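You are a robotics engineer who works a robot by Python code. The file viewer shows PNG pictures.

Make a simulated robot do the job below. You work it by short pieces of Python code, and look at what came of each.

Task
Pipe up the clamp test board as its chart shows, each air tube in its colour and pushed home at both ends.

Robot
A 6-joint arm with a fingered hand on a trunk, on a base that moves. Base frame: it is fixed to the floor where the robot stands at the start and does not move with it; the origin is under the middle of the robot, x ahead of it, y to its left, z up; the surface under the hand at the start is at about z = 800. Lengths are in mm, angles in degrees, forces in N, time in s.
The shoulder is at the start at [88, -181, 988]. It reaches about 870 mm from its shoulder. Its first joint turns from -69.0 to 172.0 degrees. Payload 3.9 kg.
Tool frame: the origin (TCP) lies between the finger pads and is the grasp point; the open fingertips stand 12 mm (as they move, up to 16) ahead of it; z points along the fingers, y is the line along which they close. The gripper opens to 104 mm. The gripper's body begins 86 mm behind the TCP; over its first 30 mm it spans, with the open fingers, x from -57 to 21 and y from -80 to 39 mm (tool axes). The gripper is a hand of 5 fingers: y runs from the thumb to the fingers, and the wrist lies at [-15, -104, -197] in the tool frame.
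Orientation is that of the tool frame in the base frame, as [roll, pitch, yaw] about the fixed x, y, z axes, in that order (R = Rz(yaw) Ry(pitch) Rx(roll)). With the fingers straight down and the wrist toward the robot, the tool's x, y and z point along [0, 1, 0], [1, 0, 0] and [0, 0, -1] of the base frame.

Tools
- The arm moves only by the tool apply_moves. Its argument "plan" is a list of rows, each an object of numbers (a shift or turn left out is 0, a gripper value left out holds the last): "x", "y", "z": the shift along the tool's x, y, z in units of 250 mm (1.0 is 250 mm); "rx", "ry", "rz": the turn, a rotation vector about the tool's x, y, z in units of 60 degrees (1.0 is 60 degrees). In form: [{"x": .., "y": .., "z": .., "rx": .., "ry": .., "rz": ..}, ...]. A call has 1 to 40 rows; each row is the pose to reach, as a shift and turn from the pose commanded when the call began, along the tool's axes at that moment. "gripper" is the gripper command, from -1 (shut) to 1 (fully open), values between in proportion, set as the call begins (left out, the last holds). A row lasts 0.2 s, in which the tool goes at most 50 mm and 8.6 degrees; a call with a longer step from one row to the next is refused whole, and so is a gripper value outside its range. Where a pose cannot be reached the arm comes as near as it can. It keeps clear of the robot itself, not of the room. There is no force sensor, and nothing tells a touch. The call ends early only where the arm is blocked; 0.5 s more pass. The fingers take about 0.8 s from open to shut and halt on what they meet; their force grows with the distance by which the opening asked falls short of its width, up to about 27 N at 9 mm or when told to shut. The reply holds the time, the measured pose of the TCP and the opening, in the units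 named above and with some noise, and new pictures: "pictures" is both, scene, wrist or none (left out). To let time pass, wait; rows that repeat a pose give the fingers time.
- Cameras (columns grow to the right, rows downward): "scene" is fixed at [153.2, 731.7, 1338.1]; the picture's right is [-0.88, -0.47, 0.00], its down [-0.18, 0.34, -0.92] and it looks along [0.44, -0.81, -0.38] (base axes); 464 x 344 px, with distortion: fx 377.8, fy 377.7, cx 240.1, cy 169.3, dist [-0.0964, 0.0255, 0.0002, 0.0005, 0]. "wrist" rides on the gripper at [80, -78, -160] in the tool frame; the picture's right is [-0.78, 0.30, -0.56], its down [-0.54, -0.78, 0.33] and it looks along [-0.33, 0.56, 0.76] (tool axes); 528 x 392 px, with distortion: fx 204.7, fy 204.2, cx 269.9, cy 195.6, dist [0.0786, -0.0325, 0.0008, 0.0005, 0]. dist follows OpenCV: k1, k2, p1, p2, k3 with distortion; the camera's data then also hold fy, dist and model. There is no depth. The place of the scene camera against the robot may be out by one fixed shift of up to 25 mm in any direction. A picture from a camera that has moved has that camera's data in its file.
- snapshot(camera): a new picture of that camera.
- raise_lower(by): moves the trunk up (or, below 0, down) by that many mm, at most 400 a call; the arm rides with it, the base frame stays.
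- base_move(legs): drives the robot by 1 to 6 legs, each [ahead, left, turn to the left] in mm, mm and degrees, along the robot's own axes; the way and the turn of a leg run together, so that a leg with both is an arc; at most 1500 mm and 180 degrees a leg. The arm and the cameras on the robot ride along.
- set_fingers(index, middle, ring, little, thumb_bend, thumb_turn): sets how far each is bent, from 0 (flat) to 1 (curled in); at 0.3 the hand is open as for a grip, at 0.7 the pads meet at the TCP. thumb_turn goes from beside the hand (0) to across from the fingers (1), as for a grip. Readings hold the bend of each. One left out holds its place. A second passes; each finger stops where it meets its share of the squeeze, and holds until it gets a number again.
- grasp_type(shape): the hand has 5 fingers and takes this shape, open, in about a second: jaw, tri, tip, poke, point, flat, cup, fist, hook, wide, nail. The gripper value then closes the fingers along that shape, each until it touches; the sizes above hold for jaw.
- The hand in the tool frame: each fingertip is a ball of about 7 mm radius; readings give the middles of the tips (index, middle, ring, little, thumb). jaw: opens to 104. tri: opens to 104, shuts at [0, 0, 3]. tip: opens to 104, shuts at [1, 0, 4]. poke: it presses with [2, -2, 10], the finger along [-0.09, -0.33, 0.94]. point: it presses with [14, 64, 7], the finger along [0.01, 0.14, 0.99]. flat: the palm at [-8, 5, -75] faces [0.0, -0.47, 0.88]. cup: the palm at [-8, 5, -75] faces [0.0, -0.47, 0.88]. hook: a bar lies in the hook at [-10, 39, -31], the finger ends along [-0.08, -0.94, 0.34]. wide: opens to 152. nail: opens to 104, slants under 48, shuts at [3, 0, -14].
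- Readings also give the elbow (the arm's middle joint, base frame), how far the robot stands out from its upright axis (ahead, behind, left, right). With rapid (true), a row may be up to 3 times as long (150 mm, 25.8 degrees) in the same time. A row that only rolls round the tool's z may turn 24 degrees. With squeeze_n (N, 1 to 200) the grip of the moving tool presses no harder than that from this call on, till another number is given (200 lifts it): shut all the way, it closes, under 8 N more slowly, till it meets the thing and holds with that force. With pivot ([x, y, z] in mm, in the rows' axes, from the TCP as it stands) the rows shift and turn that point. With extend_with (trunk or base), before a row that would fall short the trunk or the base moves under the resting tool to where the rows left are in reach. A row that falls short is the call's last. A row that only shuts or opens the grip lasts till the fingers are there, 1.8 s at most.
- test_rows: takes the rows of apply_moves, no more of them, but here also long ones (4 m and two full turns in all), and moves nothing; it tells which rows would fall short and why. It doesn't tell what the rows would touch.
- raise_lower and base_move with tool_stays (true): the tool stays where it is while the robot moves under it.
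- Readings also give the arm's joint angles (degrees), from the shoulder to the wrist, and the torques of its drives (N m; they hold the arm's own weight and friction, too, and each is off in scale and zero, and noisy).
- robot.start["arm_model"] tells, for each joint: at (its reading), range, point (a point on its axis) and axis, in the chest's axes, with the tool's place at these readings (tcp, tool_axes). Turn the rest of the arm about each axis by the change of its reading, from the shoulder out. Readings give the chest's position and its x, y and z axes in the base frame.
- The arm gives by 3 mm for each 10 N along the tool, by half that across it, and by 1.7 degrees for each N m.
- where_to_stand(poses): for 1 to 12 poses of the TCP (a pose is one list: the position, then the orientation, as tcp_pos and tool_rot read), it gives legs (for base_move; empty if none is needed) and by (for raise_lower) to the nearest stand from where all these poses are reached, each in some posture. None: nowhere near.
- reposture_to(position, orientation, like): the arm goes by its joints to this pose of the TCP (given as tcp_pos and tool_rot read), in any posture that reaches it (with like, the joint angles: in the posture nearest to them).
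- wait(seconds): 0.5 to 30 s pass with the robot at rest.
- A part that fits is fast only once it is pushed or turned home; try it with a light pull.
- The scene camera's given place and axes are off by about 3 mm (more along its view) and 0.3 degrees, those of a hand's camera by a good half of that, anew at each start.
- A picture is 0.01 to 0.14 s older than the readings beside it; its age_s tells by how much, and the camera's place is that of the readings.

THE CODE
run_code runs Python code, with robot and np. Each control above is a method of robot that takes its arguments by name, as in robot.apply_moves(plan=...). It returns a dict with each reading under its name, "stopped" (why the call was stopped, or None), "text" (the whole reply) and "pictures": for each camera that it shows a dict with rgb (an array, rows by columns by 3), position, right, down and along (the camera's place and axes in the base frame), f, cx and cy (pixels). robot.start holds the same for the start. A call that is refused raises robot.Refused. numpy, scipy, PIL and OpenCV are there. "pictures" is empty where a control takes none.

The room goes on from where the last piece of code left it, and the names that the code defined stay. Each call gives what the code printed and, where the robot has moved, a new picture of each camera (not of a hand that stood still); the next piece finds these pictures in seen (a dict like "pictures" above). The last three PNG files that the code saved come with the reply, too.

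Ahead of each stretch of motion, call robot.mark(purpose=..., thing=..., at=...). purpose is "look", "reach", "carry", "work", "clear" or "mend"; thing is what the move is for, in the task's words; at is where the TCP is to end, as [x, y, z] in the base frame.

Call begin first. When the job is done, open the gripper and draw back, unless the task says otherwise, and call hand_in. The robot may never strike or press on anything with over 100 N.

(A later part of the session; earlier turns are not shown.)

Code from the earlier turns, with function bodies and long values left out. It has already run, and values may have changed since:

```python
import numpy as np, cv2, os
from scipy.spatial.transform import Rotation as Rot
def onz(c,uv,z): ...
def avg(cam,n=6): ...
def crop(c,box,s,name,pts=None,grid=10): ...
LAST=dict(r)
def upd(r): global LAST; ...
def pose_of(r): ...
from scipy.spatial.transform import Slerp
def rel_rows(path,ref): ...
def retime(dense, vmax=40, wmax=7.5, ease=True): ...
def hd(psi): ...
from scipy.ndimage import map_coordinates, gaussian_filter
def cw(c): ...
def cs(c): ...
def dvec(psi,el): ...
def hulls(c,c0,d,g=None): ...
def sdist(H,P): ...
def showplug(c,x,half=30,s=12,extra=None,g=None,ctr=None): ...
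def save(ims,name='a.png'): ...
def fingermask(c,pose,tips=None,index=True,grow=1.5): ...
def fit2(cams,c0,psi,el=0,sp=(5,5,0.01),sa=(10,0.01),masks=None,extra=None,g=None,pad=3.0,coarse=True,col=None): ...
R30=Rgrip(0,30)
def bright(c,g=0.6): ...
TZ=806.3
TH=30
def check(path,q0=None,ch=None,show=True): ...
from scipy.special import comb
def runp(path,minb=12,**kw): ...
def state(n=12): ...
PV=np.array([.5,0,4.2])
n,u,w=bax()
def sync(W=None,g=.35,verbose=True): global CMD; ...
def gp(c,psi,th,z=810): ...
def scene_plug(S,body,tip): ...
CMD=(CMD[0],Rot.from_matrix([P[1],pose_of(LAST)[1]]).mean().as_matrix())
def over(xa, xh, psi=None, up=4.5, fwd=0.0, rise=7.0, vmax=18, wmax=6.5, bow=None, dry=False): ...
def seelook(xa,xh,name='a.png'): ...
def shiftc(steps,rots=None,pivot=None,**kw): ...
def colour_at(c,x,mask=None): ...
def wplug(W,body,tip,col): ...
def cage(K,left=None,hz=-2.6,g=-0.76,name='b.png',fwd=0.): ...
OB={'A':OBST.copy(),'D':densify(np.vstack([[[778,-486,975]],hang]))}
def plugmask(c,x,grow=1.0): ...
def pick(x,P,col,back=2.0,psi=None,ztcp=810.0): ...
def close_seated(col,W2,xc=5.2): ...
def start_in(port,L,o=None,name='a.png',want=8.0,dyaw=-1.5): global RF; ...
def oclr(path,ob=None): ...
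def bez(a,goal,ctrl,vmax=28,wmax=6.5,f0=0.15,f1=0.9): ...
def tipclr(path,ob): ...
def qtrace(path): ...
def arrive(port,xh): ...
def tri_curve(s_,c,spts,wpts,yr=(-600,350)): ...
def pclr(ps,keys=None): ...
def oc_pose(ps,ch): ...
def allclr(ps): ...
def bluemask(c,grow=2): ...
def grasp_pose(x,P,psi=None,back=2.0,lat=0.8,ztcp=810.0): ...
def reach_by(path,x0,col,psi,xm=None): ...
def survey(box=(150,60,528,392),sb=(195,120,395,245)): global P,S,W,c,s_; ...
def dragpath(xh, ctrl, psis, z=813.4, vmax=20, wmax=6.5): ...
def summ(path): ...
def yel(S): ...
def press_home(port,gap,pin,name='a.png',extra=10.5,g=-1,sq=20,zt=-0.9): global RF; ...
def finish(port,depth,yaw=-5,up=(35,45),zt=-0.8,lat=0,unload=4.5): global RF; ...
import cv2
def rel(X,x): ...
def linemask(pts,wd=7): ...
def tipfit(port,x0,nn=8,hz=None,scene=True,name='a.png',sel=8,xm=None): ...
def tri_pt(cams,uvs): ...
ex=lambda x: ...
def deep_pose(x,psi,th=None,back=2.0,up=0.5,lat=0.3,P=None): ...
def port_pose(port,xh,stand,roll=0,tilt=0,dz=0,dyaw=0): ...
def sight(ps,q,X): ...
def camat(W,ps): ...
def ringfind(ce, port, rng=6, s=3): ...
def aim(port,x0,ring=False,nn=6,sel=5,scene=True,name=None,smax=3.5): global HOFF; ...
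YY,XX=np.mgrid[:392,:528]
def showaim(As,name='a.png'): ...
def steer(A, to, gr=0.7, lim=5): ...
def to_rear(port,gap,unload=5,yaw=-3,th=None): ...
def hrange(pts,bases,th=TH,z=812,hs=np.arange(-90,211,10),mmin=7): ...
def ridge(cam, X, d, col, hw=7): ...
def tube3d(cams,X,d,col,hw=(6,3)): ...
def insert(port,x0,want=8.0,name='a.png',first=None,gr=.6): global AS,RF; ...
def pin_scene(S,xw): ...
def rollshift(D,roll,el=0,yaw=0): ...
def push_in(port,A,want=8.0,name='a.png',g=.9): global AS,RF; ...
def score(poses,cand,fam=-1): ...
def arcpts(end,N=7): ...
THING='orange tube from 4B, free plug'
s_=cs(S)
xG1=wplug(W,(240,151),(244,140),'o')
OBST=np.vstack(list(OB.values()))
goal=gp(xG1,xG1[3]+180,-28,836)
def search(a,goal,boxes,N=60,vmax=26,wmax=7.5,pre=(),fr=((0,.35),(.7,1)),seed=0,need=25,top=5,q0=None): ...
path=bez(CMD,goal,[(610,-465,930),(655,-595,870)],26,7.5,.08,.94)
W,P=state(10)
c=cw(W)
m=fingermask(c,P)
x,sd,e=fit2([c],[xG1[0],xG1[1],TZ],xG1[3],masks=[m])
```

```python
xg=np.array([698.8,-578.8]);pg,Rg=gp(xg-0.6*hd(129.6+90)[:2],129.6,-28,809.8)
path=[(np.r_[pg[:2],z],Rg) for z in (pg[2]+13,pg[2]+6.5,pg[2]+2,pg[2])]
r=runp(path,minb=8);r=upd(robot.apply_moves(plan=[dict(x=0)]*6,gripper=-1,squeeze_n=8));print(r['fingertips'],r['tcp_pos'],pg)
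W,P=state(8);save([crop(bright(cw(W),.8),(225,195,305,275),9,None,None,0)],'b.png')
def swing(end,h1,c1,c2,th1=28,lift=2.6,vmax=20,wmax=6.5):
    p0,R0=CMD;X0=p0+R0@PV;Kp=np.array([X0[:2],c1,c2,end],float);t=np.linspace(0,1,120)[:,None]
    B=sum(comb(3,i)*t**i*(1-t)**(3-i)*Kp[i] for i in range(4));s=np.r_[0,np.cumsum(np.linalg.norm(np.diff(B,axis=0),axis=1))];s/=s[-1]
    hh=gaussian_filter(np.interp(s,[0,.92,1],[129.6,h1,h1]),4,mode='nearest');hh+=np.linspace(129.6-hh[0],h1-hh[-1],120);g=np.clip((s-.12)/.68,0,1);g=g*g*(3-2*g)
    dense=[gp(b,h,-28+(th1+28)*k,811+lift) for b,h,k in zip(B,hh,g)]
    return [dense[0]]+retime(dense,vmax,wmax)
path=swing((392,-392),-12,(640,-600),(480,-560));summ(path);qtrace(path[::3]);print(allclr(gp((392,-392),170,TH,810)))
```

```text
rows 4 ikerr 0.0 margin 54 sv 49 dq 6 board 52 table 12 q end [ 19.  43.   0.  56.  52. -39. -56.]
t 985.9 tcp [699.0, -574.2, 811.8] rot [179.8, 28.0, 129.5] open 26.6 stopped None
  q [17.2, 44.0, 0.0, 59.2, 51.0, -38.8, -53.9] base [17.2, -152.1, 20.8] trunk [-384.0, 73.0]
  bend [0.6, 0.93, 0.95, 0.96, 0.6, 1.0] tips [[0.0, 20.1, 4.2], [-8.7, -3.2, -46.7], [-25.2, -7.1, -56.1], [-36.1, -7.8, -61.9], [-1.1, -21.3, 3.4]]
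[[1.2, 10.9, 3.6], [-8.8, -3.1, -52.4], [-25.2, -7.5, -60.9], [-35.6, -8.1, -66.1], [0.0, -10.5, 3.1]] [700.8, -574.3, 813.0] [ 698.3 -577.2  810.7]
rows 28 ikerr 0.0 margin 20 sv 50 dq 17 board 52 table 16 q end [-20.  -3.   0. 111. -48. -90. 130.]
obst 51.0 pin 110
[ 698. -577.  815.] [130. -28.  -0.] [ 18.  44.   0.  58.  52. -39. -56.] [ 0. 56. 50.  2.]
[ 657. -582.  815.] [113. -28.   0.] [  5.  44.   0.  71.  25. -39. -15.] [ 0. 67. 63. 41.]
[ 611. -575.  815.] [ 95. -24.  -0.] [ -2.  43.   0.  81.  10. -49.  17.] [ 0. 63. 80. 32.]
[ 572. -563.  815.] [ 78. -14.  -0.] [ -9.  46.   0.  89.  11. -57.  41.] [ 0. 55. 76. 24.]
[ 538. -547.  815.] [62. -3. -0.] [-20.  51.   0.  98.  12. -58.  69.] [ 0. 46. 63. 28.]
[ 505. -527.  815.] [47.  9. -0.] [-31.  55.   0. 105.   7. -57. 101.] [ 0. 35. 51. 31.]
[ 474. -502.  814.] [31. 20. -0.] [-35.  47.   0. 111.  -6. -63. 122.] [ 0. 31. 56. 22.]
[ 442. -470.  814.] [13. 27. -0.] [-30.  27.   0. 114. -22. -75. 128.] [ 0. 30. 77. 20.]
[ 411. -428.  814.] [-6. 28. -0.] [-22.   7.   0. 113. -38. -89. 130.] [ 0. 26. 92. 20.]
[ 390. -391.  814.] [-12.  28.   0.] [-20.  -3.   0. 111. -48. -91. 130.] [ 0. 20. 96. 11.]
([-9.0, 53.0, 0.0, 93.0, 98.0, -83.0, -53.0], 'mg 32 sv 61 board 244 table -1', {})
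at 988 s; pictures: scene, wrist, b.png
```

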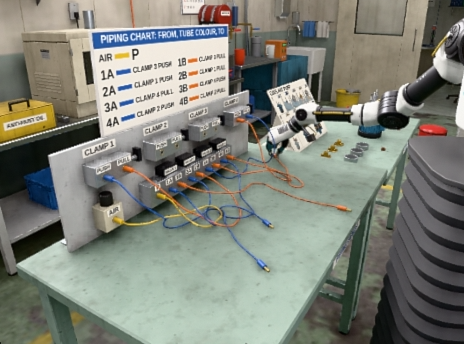

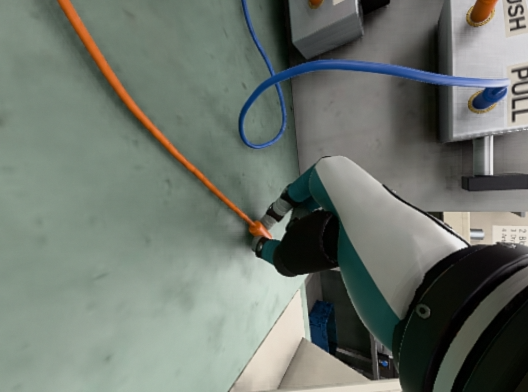

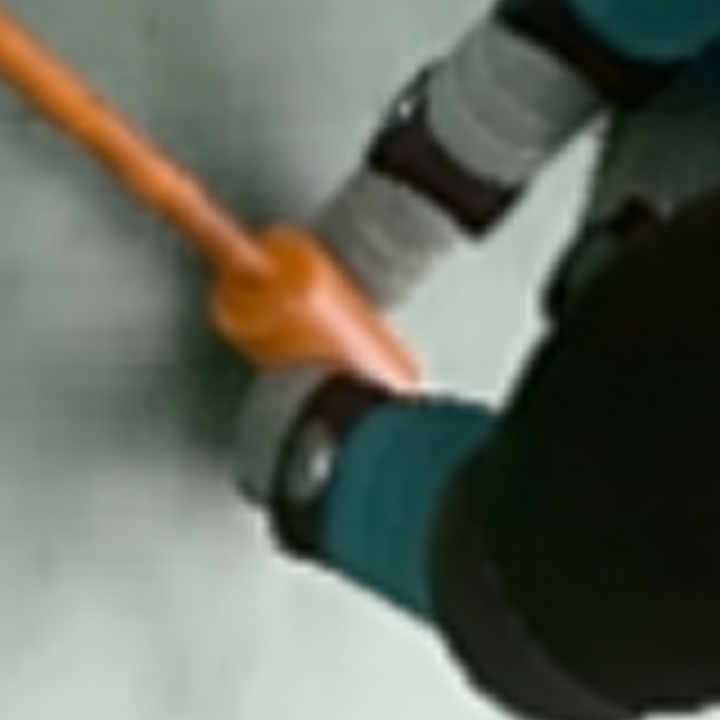

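```python
robot.mark(purpose='carry',thing=THING+', round onto the open table',at=path[-1][0].round(0).tolist())
r=runp(path,minb=8);survey(box=(0,80,400,392),sb=(220,140,370,230))
```

```text
rows 28 ikerr 0.0 margin 20 sv 50 dq 17 board 52 table 16 q end [-20.  -3.   0. 111. -48. -90. 130.]
!! time_s: 993.6
tcp_pos: [400.9, -408.3, 818.1]
tool_rot: [-179.6, -28.7, -11.0]
opening: 5.4
shape: tip
bend: [0.7, 0.99, 1.0, 1.0, 0.68, 1.0]
fingertips: [[2.3, 5.4, 3.0], [-8.4, -3.2, -56.0], [-25.9, -4.7, -64.4], [-36.8, -6.0, -69.4], [0.9, -6.1, 2.4]]
joint angles: [-19.9, 1.2, 0.0, 112.5, -44.3, -90.8, 131.0]
joint torques: [0.37, -1.13, 0.2, 3.7, 0.28, -0.4, -0.31]
elbow: [15.2, -353.0, 963.4]
out of reach, approached as far as the arm can: row 27 (row 27: the arm would meet the robot's body; short by 13.0 mm and 1.0 degrees)
joints allow a turn about the tool's z of: [40.0, -160.0]
trunk travel left (down, up): [-384.0, 73.0]
robot x, y, heading: [17.2, -152.1, 20.8]
stands out: [284.0, 319.0, 291.0, 405.0]
chest position: [-4.2, -161.2, 1281.2]
chest axes: [[0.9346, 0.3555, -0.0142], [-0.3555, 0.9347, 0.0021], [0.014, 0.003, 0.9999]]
t 993.6 tcp [400.9, -408.3, 818.1] rot [-179.6, -28.7, -11.0] open 5.4 stopped None
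  q [-19.9, 1.2, 0.0, 112.5, -44.3, -90.8, 131.0] base [17.2, -152.1, 20.8] trunk [-384.0, 73.0]
  bend [0.7, 0.99, 1.0, 1.0, 0.68, 1.0] tips [[2.3, 5.4, 3.0], [-8.4, -3.2, -56.0], [-25.9, -4.7, -64.4], [-36.8, -6.0, -69.4], [0.9, -6.1, 2.4]]
[ 400.5 -409.6  817.3] [17.2, -152.1, 20.8]
at 994 s; pictures: scene, wrist, a.png, b.png, c.png
```

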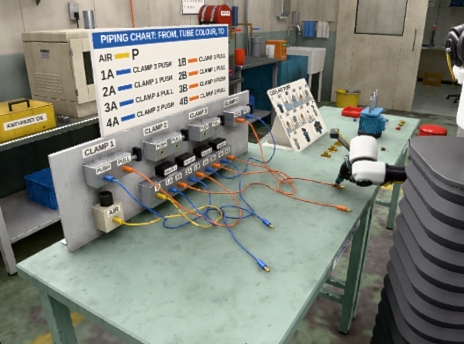

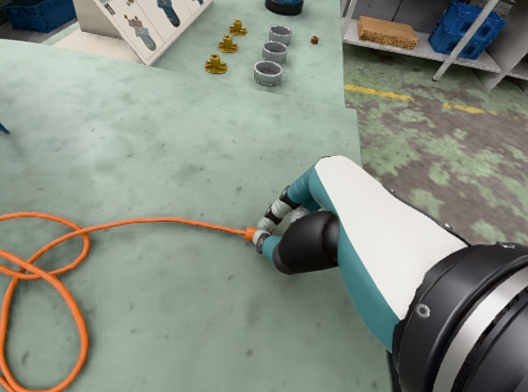

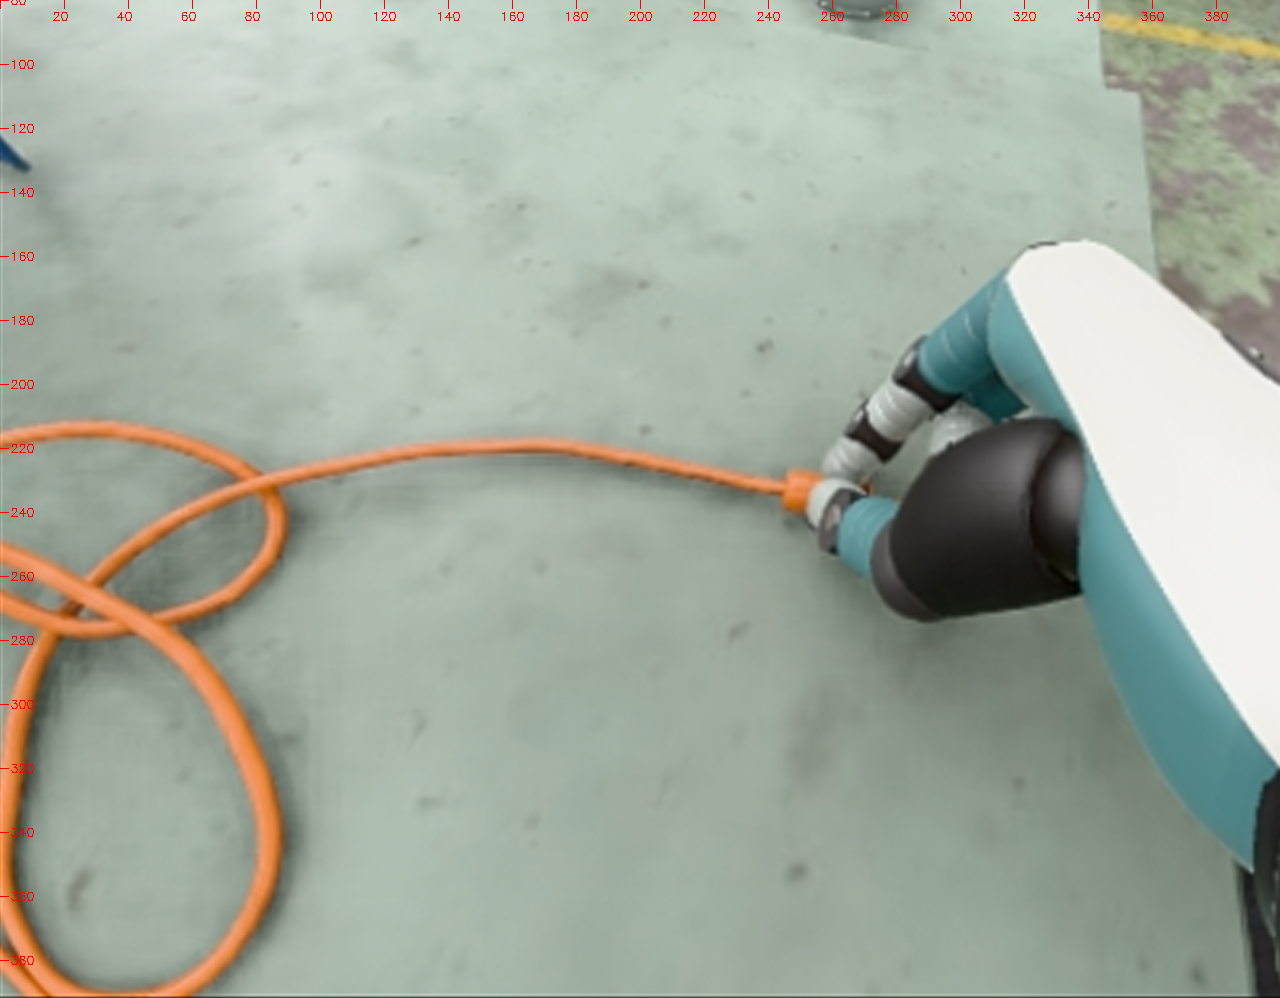

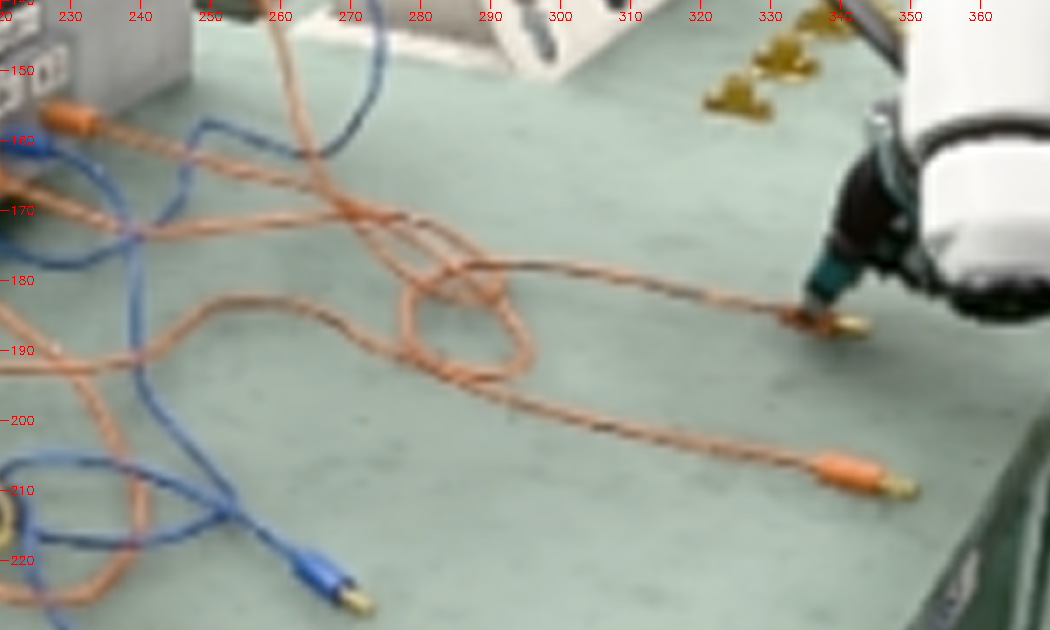

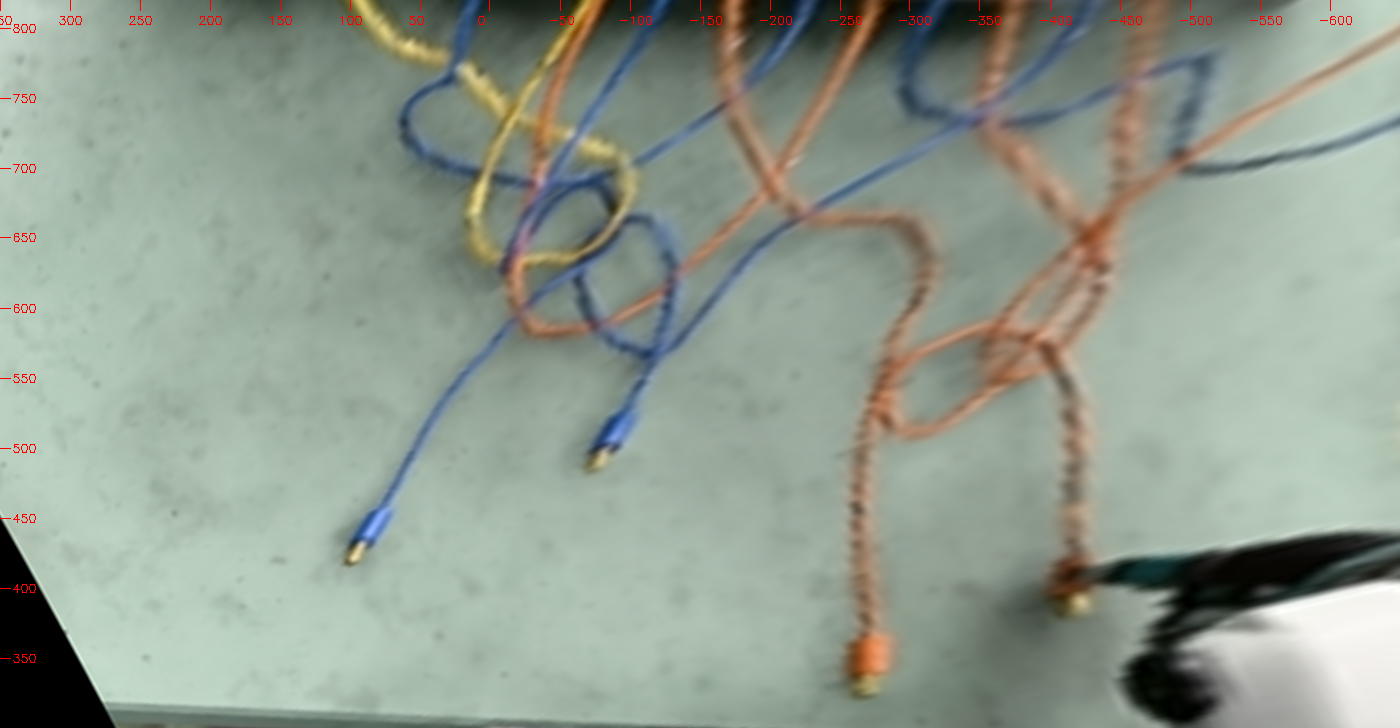

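```python
CMD=est=(0.6*P[0]+0.4*np.array(LAST['tcp_pos']),Rot.from_matrix([P[1],pose_of(LAST)[1]]).mean().as_matrix())
xG1=scene_plug(s_,(336,185.5),(343,186.5));print(onz(c,[(245,233),(200,224)],806.3))
pre=[(CMD[0]+[2,0,z],CMD[1]) for z in (3,10)]
goal=gp(xG1,168,TH,836)
path=search(pre[-1],goal,[((430,-480,850),(560,-380,900)),((420,-480,850),(540,-360,900))],N=50,pre=pre,fr=((0,.15),(.85,1)),wmax=8.3)
```

```text
plug [ 407.4 -406.3 -176.3] sd [1.3 1.4 4.6] e 4.0
[[ 419.1 -409.2  806.3]
 [ 463.4 -411.5  806.3]]
at 994 s; pictures: none, as the robot has not moved
```

```python
b=[tuple(LAST['robot x, y, heading'])]
for y in (-480,-440,-400,-360,-320):
    print(y,end=' ');hrange([(x_,y) for x_ in (400,450,500,550,600)],b,z=850,mmin=5)
path=pre+bez(pre[-1],goal,[(520,-400,860),(520,-380,860)],26,8.3,0,.95);qtrace(path[::2])
```

```text
-480 (17.2, -152.1, 20.8) -20..20,160..190 | -20..20,140..180 | -30..30,120..170 | -30..50,100..140 | -50..120
-440 (17.2, -152.1, 20.8) -20..30,160..190 | -20..40,140..180 | -20..50,120..170 | -30..150 | -40..130
-400 (17.2, -152.1, 20.8) -20..50,150..190 | -20..50,140..180 | -30..70,120..170 | -30..160 | -40..140
-360 (17.2, -152.1, 20.8) -30..60,150..190 | -30..70,130..180 | -30..170 | -30..170 | -40..150
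-320 (17.2, -152.1, 20.8) -30..-30,10..90,130..180 | -30..180 | -30..170 | -30..170 | -40..150
[ 403. -409.  821.] [-11.  29.   0.] [-19.   2.   0. 113. -43. -91. 131.] [ 0. 24. 94.  1.]
[ 410. -408.  830.] [-6. 29.  0.] [-20.   4.   0. 115. -42. -90. 127.] [ 0. 25. 91.  4.]
[ 429. -407.  835.] [10. 29.  0.] [-24.  10.   0. 118. -35. -80. 119.] [ 0. 26. 85. 10.]
[ 444. -405.  839.] [26. 29.  0.] [-29.  20.   0. 121. -25. -70. 113.] [ 0. 23. 77. 10.]
[ 457. -403.  843.] [42. 29. -0.] [-35.  33.   0. 121. -15. -58. 111.] [ 0. 23. 61. 13.]
[ 469. -401.  846.] [58. 29. -0.] [-41.  49.   0. 118.  -9. -43. 112.] [ 0. 25. 41. 15.]
[ 480. -399.  849.] [74. 29. -0.] [-45.  63.   0. 112.  -7. -25. 114.] [ 0. 21. 18. 18.]
[ 491. -395.  853.] [90. 28. -0.] [-44.  69.   0. 109.  15. -12.  88.] [ 0. 22. 14. 26.]
[ 480. -394.  851.] [106.  28.  -0.] [-48.  82.   0. 110.  58.  -2.  47.] [ 0. 18.  7. 42.]
[ 468. -395.  849.] [122.  28.  -0.] [-65. 100.   0. 101.  44.  23.  60.] [ 0.  1. 24. 24.]
[ 454. -397.  846.] [138.  28.  -0.] [-72. 108.   0.  92.  33.  37.  64.] [ 0. -6. 43. 14.]
[ 438. -400.  843.] [154.  28.  -0.] [-77. 114.   0.  85.  25.  47.  62.] [  0. -11.  55.  11.]
[ 419. -405.  838.] [168.  28.  -0.] [-80. 118.   0.  82.  18.  54.  58.] [  0. -14.  60.   7.]
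at 994 s; pictures: none, as the robot has not moved
```

```python
path=search(pre[-1],goal,[((500,-370,850),(620,-270,890)),((480,-370,850),(600,-270,890))],N=40,pre=pre,fr=((0,.12),(.88,1)),wmax=8.3)
t=robot.test_rows(plan=rel_rows(path,CMD));print(t['text'] if 'text' in t else t)
```

```text
sv 55 mg 23 dq 15 clr 41 board 199 rows 26 [(580, -320, 880), (580, -270, 880)] (0.0, 0.92)
sv 48 mg 23 dq 16 clr 27 board 190 rows 26 [(600, -300, 850), (590, -300, 890)] (0.02, 0.98)
sv 46 mg 23 dq 17 clr 41 board 201 rows 26 [(590, -320, 890), (560, -330, 870)] (0.0, 0.92)
sv 52 mg 22 dq 15 clr 30 board 198 rows 27 [(610, -310, 870), (550, -300, 860)] (0.05, 0.91)
sv 41 mg 21 dq 18 clr 55 board 228 rows 26 [(560, -280, 890), (510, -300, 860)] (0.0, 0.97)
every row is in reach
fingertips at the last pose, as now bent (base frame): [[409.0, -398.0, 830.0], [444.0, -415.0, 877.0], [461.0, -420.0, 876.0], [474.0, -424.0, 875.0], [408.0, -410.0, 830.0]]
at 994 s; pictures: scene, wrist
```

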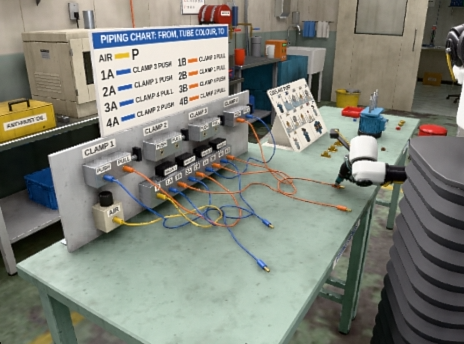

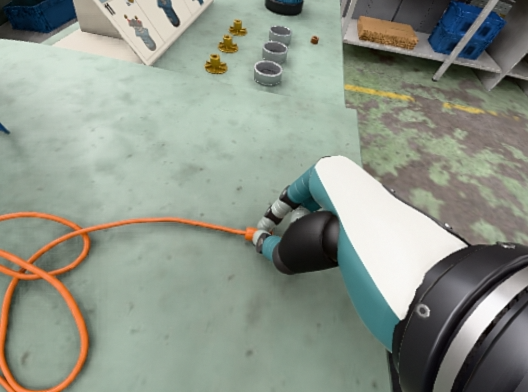

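```python
xG1=np.array([406.7,-408.3,806.3,176,0]);goal=gp(xG1,173,TH,836)
path=pre+bez(pre[-1],goal,[(580,-320,880),(575,-285,880)],26,8.3,0,.93);assert summ(path)
robot.mark(purpose='reach',thing=THING,at=gp(xG1,173,TH,810)[0].round(0).tolist())
r=runp(path,minb=8,gripper=-0.52)
W,P=state(8);c=cw(W);m=fingermask(c,P)
x,sd,e=fit2([c],[xG1[0],xG1[1],TZ],xG1[3],masks=[m]);print('plug',x,'e %.1f'%e,sd,colour_at(c,x));sync(W)
save([showplug(bright(c,.8),x,60,8)],'b.png')
```

```text
rows 26 ikerr 0.0 margin -134 sv 39 dq 11 board 72 table 24 q end [ -5.  56.   0.  90. 101. -89. 305.]
obst 14.0 pin 53
Traceback (most recent call last):
  File "code532", line 2, in <module>
    path=pre+bez(pre[-1],goal,[(580,-320,880),(575,-285,880)],26,8.3,0,.93);assert summ(path)
                                                                                   ~~~~^^^^^^
AssertionError
at 994 s; pictures: none, as the robot has not moved
```

```python
goal=gp(xG1,167.5,TH,836)
path=pre+bez(pre[-1],goal,[(580,-320,880),(575,-285,880)],26,8.3,0,.93);assert summ(path)
robot.mark(purpose='reach',thing=THING,at=gp(xG1,173,TH,810)[0].round(0).tolist())
r=runp(path,minb=8,gripper=-0.52)
W,P=state(8);c=cw(W);m=fingermask(c,P)
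x,sd,e=fit2([c],[xG1[0],xG1[1],TZ],xG1[3],masks=[m]);print('plug',x,'e %.1f'%e,sd,colour_at(c,x));sync(W)
save([showplug(bright(c,.8),x,60,8)],'b.png')
```

```text
rows 26 ikerr 0.0 margin 23 sv 51 dq 16 board 203 table 24 q end [ -9.  59.   0.  92. 105. -82. -53.]
obst 41.0 pin 60
rows 26 ikerr 0.0 margin 23 sv 51 dq 16 board 203 table 24 q end [ -9.  59.   0.  92. 105. -82. -53.]
t 1000.1 tcp [409.3, -404.1, 830.2] rot [179.9, -28.5, 167.6] open 26.6 stopped None
  q [-9.3, 58.4, 0.0, 92.6, 103.9, -81.6, -51.9] base [17.2, -152.1, 20.8] trunk [-384.0, 73.0]
  bend [0.6, 0.93, 0.95, 0.96, 0.6, 1.0] tips [[0.1, 19.8, 3.7], [-9.2, -3.9, -46.3], [-24.3, -7.0, -55.9], [-35.6, -8.6, -61.9], [-0.3, -20.5, 2.8]]
plug [ 407.  -416.4  806.3  175.3   -0. ] e 5.6 [0.1 0.1 0.  0.3 0. ] None
measured - commanded [ 0.6  3.9 -5.8]
at 1000 s; pictures: scene, wrist, b.png
```

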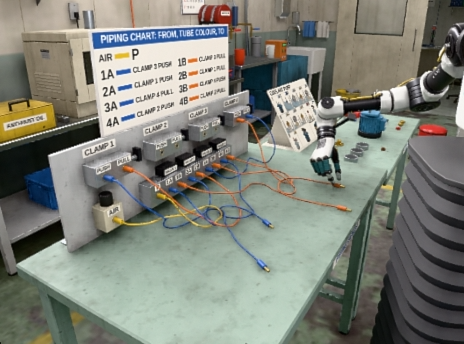

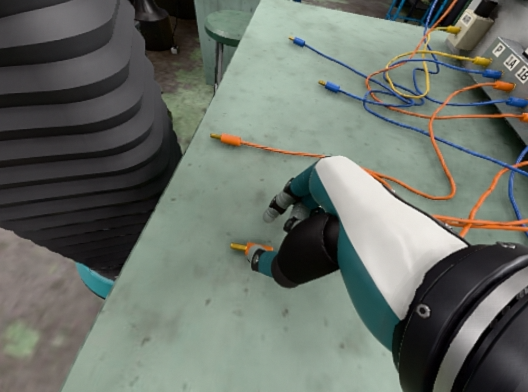

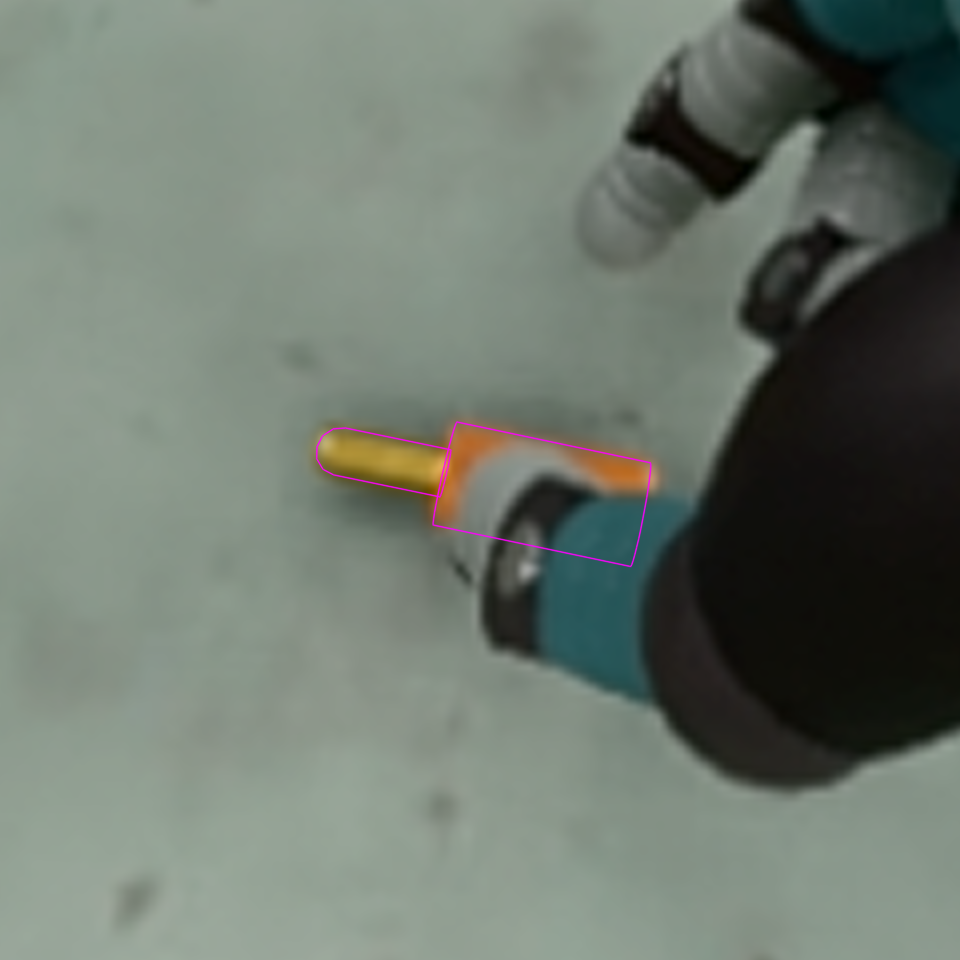

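```python
sync(W,g=1.0);xa=wplug(W,(231,140),(212,136),'o');xH2=xa.copy()
xh,W,P=pick(x,P,'o',back=2.5)
pth=over(xa,xh,psi=xa[3]-24,rise=2.5,vmax=14,dry=True);print(robot.test_rows(plan=rel_rows(pth,CMD))['text'])
```

```text
measured - commanded [ 0.4  2.5 -3.7]
plug [ 349.8 -263.6  174.3] sd [0.1 0.1 0.5] e 7.7 colour o 
in hand [ 5.   3.9 -5.6 -1.3 -0.4] tip [33.9  3.2 -5.9] e 7.2
visw 6.3 z 811.9 812.1007308540137 [1.5, 8.1, 3.8] [2.5, -12.3, 3.1]
rows 17 ikerr 0.0 margin 22 sv 58 dq 4 board 216 table 16 q end [-20.  45.   0. 120.  79. -65. -19.]
every row is in reach
fingertips at the last pose, as now bent (base frame): [[357.0, -256.0, 828.0], [383.0, -283.0, 872.0], [397.0, -294.0, 872.0], [408.0, -300.0, 872.0], [347.0, -274.0, 829.0]]
at 1003 s; pictures: scene, wrist, c.png
```

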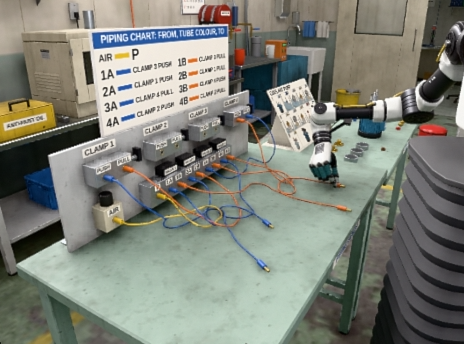

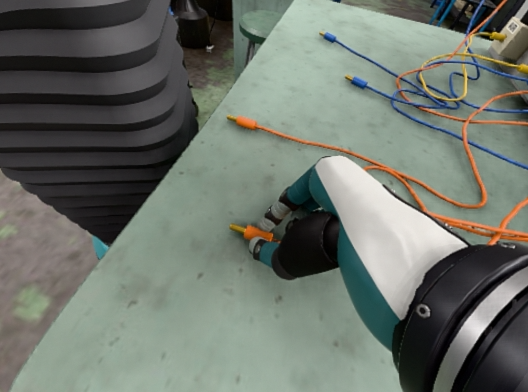

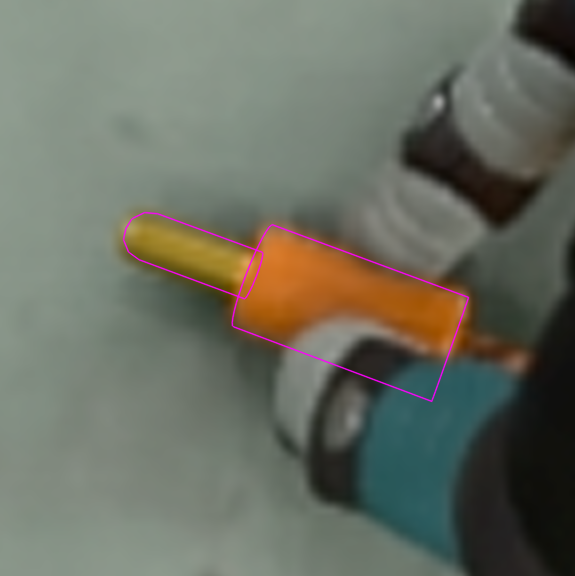

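```python
robot.mark(purpose='carry',thing=THING+', onto a rest for a deeper grip',at=pth[-1][0].round(0).tolist())
r=over(xa,xh,psi=xa[3]-23,rise=2.5,vmax=14,fwd=6)
K=seelook(xa,xh)
```

```text
rows 18 ikerr 0.0 margin 22 sv 58 dq 4 board 216 table 16 q end [-20.  44.   0. 120.  79. -66. -20.]
t 1007.3 tcp [349.7, -262.5, 832.1] rot [-179.8, -28.6, 152.5] open 5.1 stopped None
  q [-20.9, 45.4, 0.0, 121.2, 79.6, -65.5, -18.5] base [17.2, -152.1, 20.8] trunk [-384.0, 73.0]
  bend [0.68, 0.98, 0.99, 1.0, 0.66, 1.0] tips [[1.5, 8.1, 3.8], [-8.0, -4.8, -53.4], [-25.3, -6.1, -62.4], [-36.4, -7.2, -67.2], [2.5, -12.3, 3.1]]
visw 6.7 anvil [ 352.5 -262.4  184.3] sd [0.2 0.1] held [ 344.1 -262.1  826.4] 151.3 | ahead 8.4 left -0.9 z 832.1 831.955672102319 829.1850425929089
at 1007 s; pictures: scene, wrist, a.png
```

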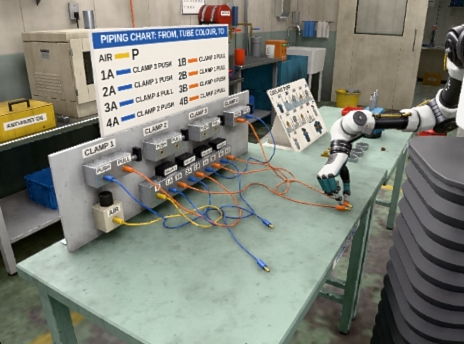

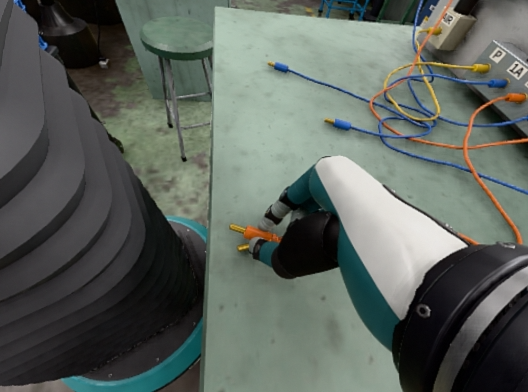

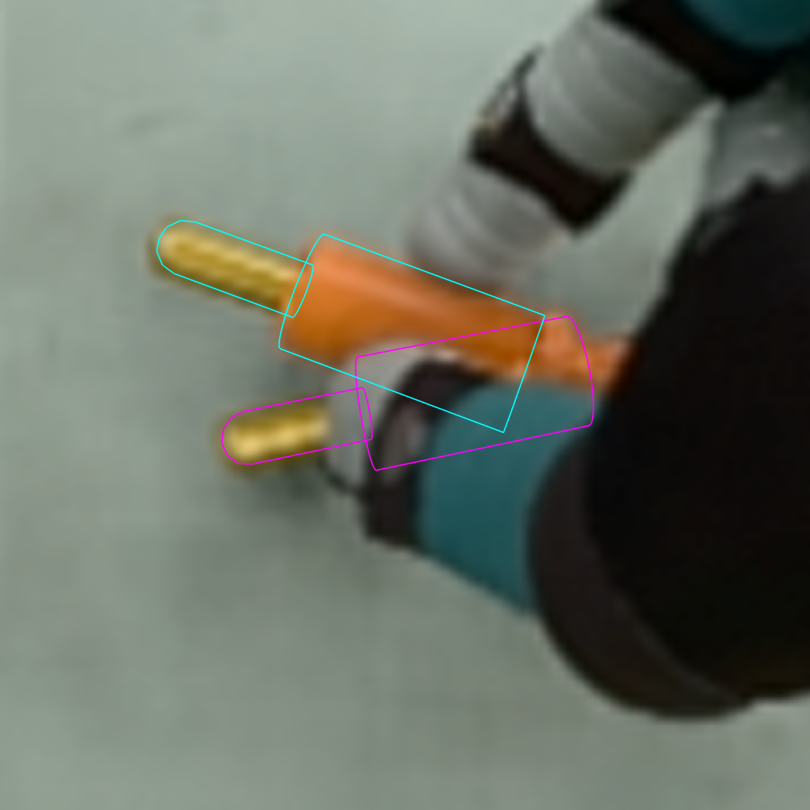

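```python
d=-(K['ahead']-.5)*hd(K['xa'][3])-K['left']*hd(K['xa'][3]+90);pvh=R30.T@xh[:3]
r=shiftc([(d@n*f,d@u*f,-2.5*f) for f in (.55,1)],[(3.3,0),(6,0)],pvh)
K=seelook(K['xa'],xh)
```

```text
visw 6.6 anvil [ 352.9 -262.5  185. ] sd [0.2 0.3] held [ 353.3 -262.   823.4] 157.4 | ahead -0.4 left -0.4 z 828.8 829.0183768703172 826.6850425929089
at 1008 s; pictures: scene, wrist, a.png
```

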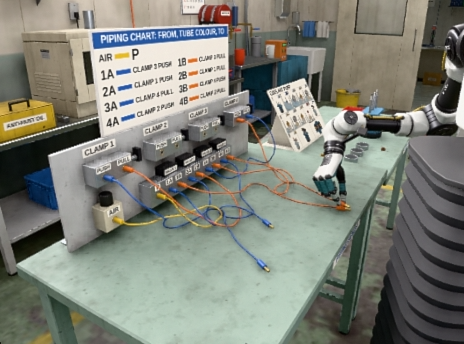

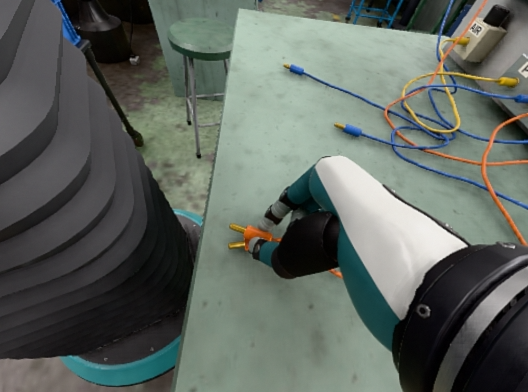

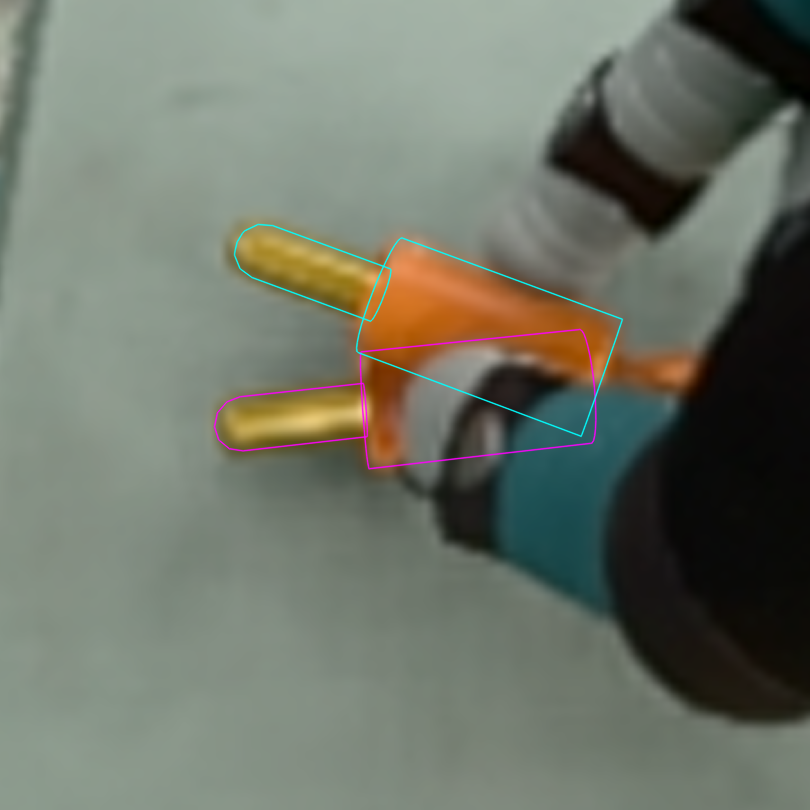

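```python
z2,W2=cage(K,hz=-2.3)
```

```text
contact z 824.7 (expected 824.7) -> hz -1.2 [0.8, 14.4, 4.2] [1.1, -14.7, 2.6] visw 9.8
at 1011 s; pictures: scene, wrist, b.png
```

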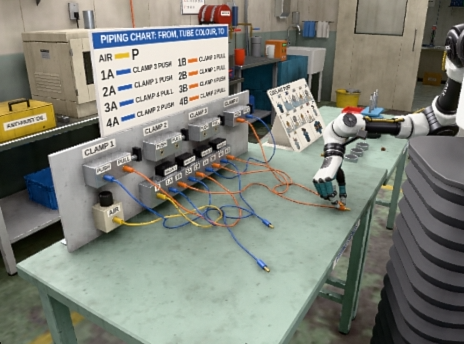

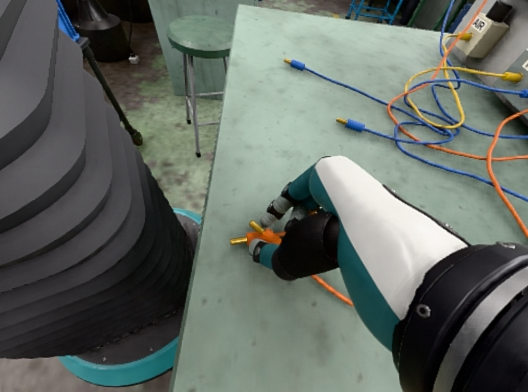

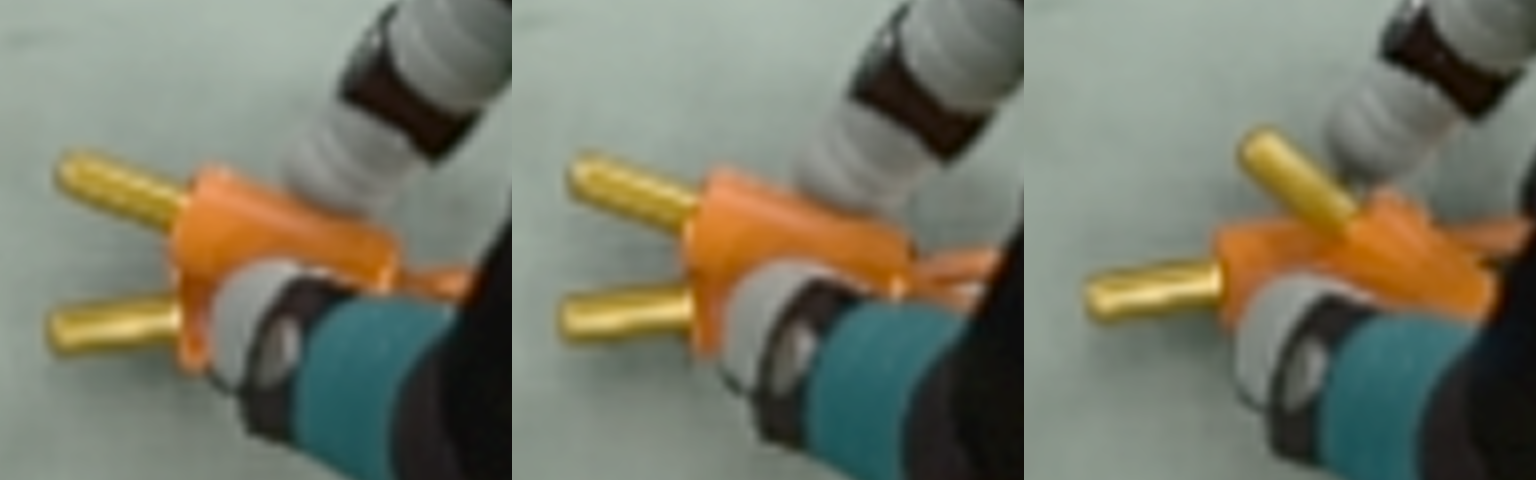

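```python
W,P=state(14);S=avg('scene',40);c=cw(W);s_=cs(S)
save([crop(bright(c,.8),(222,204,292,264),12,None,None,5),crop(bright(s_,.8),(325,195,360,220),28,None,None,5)],'a.png')
```

```text
at 1011 s; pictures: a.png
```

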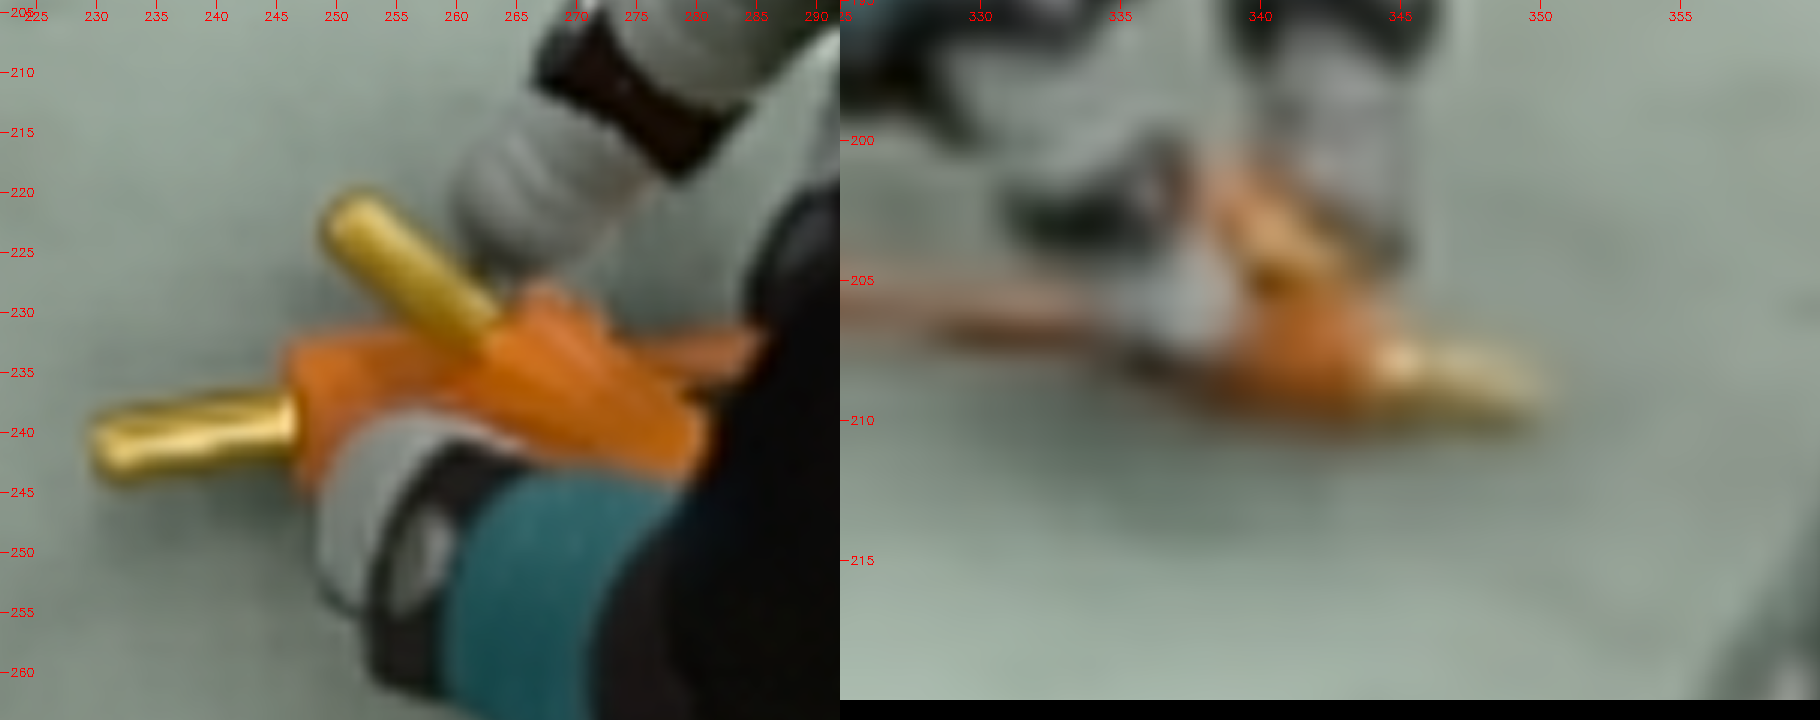

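```python
fm=fingermask(c,P,grow=1.0)
ma=np.zeros((392,528),np.uint8);cv2.fillPoly(ma,[np.array([(244,216),(262,216),(266,226),(272,228),(290,243),(286,256),(262,240),(244,226)],np.int32)],1)
xa,sd,e=fit2([c],[353,-262.5,TZ],185,masks=[fm|(ma>0)],coarse=False);print('anvil',xa,sd,e)
Pp=np.c_[XX.ravel(),YY.ravel()];mA=np.zeros(len(Pp),bool);sub=(abs(Pp[:,0]-260)<50)&(abs(Pp[:,1]-235)<40)
for H in hulls(c,xa[:3],dvec(xa[3],0),None)[:2]:mA[sub]|=sdist(H,Pp[sub])<1.5
mA=mA.reshape(392,528)|((XX>270)&(YY>229)&(YY<238)&(XX-270>(YY-229)*1.15))
ims=[]
for z,el in [(819,0),(817,8),(815,15),(813,25)]:
    tip=onz(c,[(252.2,223.2)],z+26*np.sin(np.radians(el)))[0];rt=onz(c,[(263.3,232.2)],z+12.5*np.sin(np.radians(el)))[0];d=tip-rt;L=np.linalg.norm(d);d/=L
    X=tip-26*d;xx=np.r_[X,np.degrees(np.arctan2(d[1],d[0])),np.degrees(np.arcsin(d[2]))];print(xx,L)
    ims.append(np.vstack([showplug(bright(c,.8),xx,30,7),showplug(bright(s_,.8),xx,10,21)]))
save(ims,'a.png')
```

```text
anvil [ 353.4 -261.4  806.3  188.1    0. ] [0.1 0.3 0.  0.8 0. ] 5.797546871426674
[ 365.1 -270.1  819.   137.6    0. ] 13.822836631690395
[ 365.7 -269.6  817.   140.7    8. ] 13.475039565222866
[ 366.  -268.8  815.   143.6   15.1] 13.448395117485486
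[ 365.6 -267.5  813.2  147.8   24.5] 13.73817876618861
at 1011 s; pictures: a.png
```

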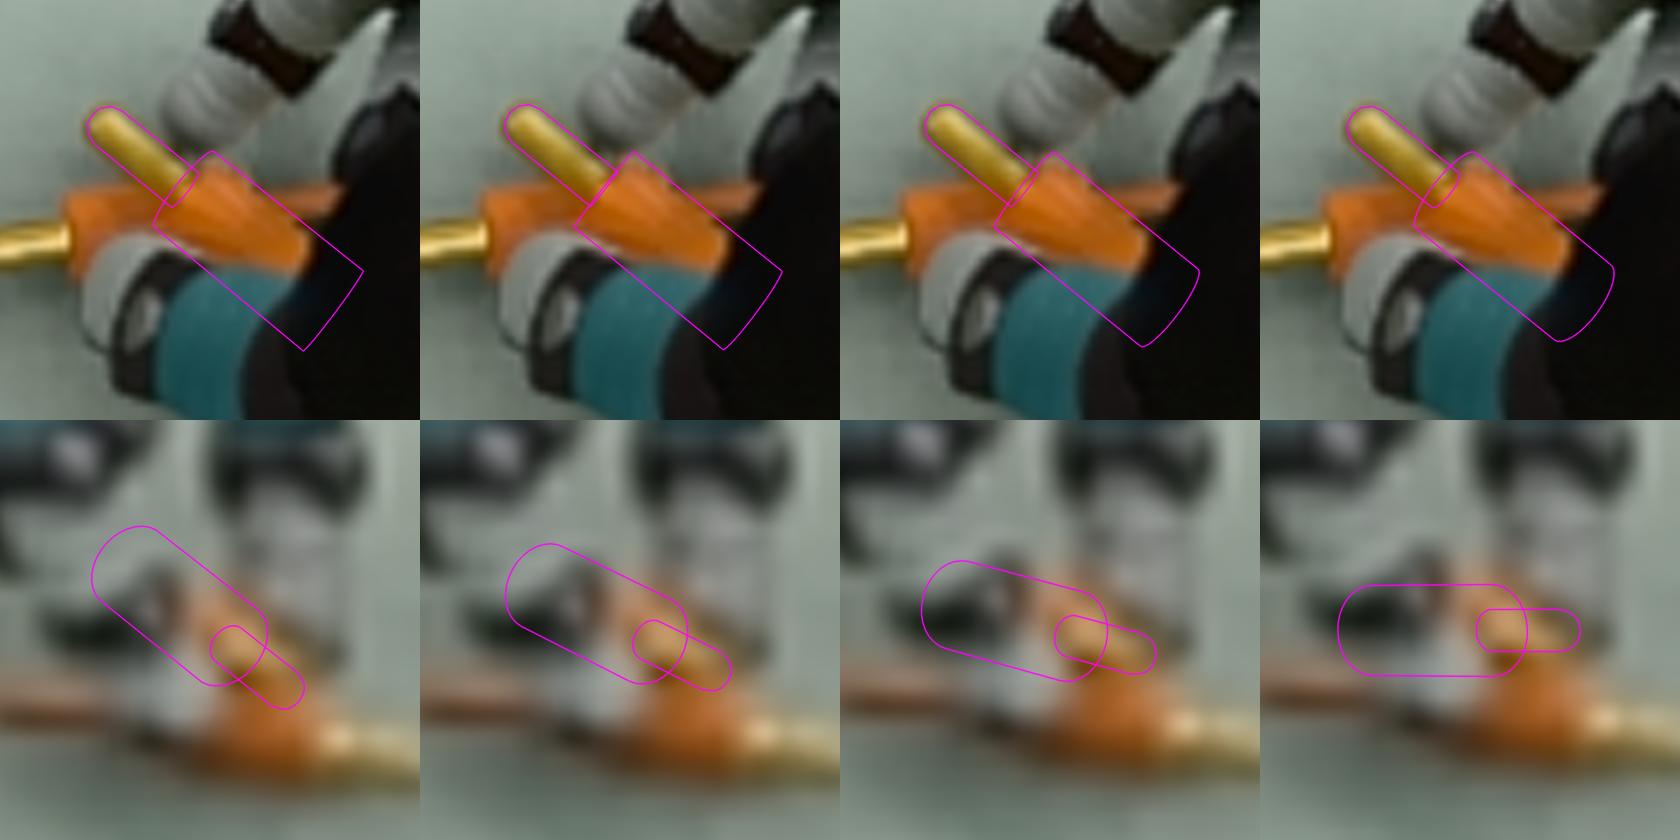

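```python
xg=np.array([365.5,-269.7,817.5,140,6.]);sync(W,g=.8)
g=deep_pose(xg,142,th=32,back=2.5,up=-0.3);print(g[0],CMD[0])
a0=CMD;sl=Slerp([0,1],Rot.from_matrix([a0[1],g[1]]))
path=[a0]+[(a0[0]+(g[0]-a0[0])*f+[0,0,1.5*np.sin(np.pi*f)],sl(f).as_matrix()) for f in (.2,.6,1)]
robot.mark(purpose='mend',thing=THING+', slid back on its rest',at=g[0].round(0).tolist())
r=runp(path,minb=8,gripper=-0.54)
W,P=state(14);S=avg('scene',40);c=cw(W);s_=cs(S)
save([showplug(bright(c,.8),xg,36,10),showplug(bright(s_,.8),xg,13,27)],'a.png');print(P[0])
```

```text
measured - commanded [-1.1 -0.9  1. ]
[ 369.8 -272.8  819.5] [ 357.8 -261.4  820. ]
rows 4 ikerr 0.0 margin 28 sv 66 dq 7 board 312 table 23 q end [-22.  47.   0. 116.  83. -57. -15.]
t 1013.2 tcp [371.1, -273.4, 819.7] rot [-180.0, -32.4, 142.2] open 20.6 stopped None
  q [-22.2, 47.9, 0.0, 116.4, 83.7, -56.7, -15.1] base [17.2, -152.1, 20.8] trunk [-384.0, 73.0]
  bend [0.6, 0.93, 0.95, 0.96, 0.62, 1.0] tips [[1.2, 18.1, 4.0], [-7.1, -3.8, -48.1], [-24.7, -7.0, -56.2], [-36.3, -8.5, -62.4], [0.4, -20.5, 3.1]]
[ 372.5 -273.2  819.3]
at 1013 s; pictures: scene, wrist, a.png
```

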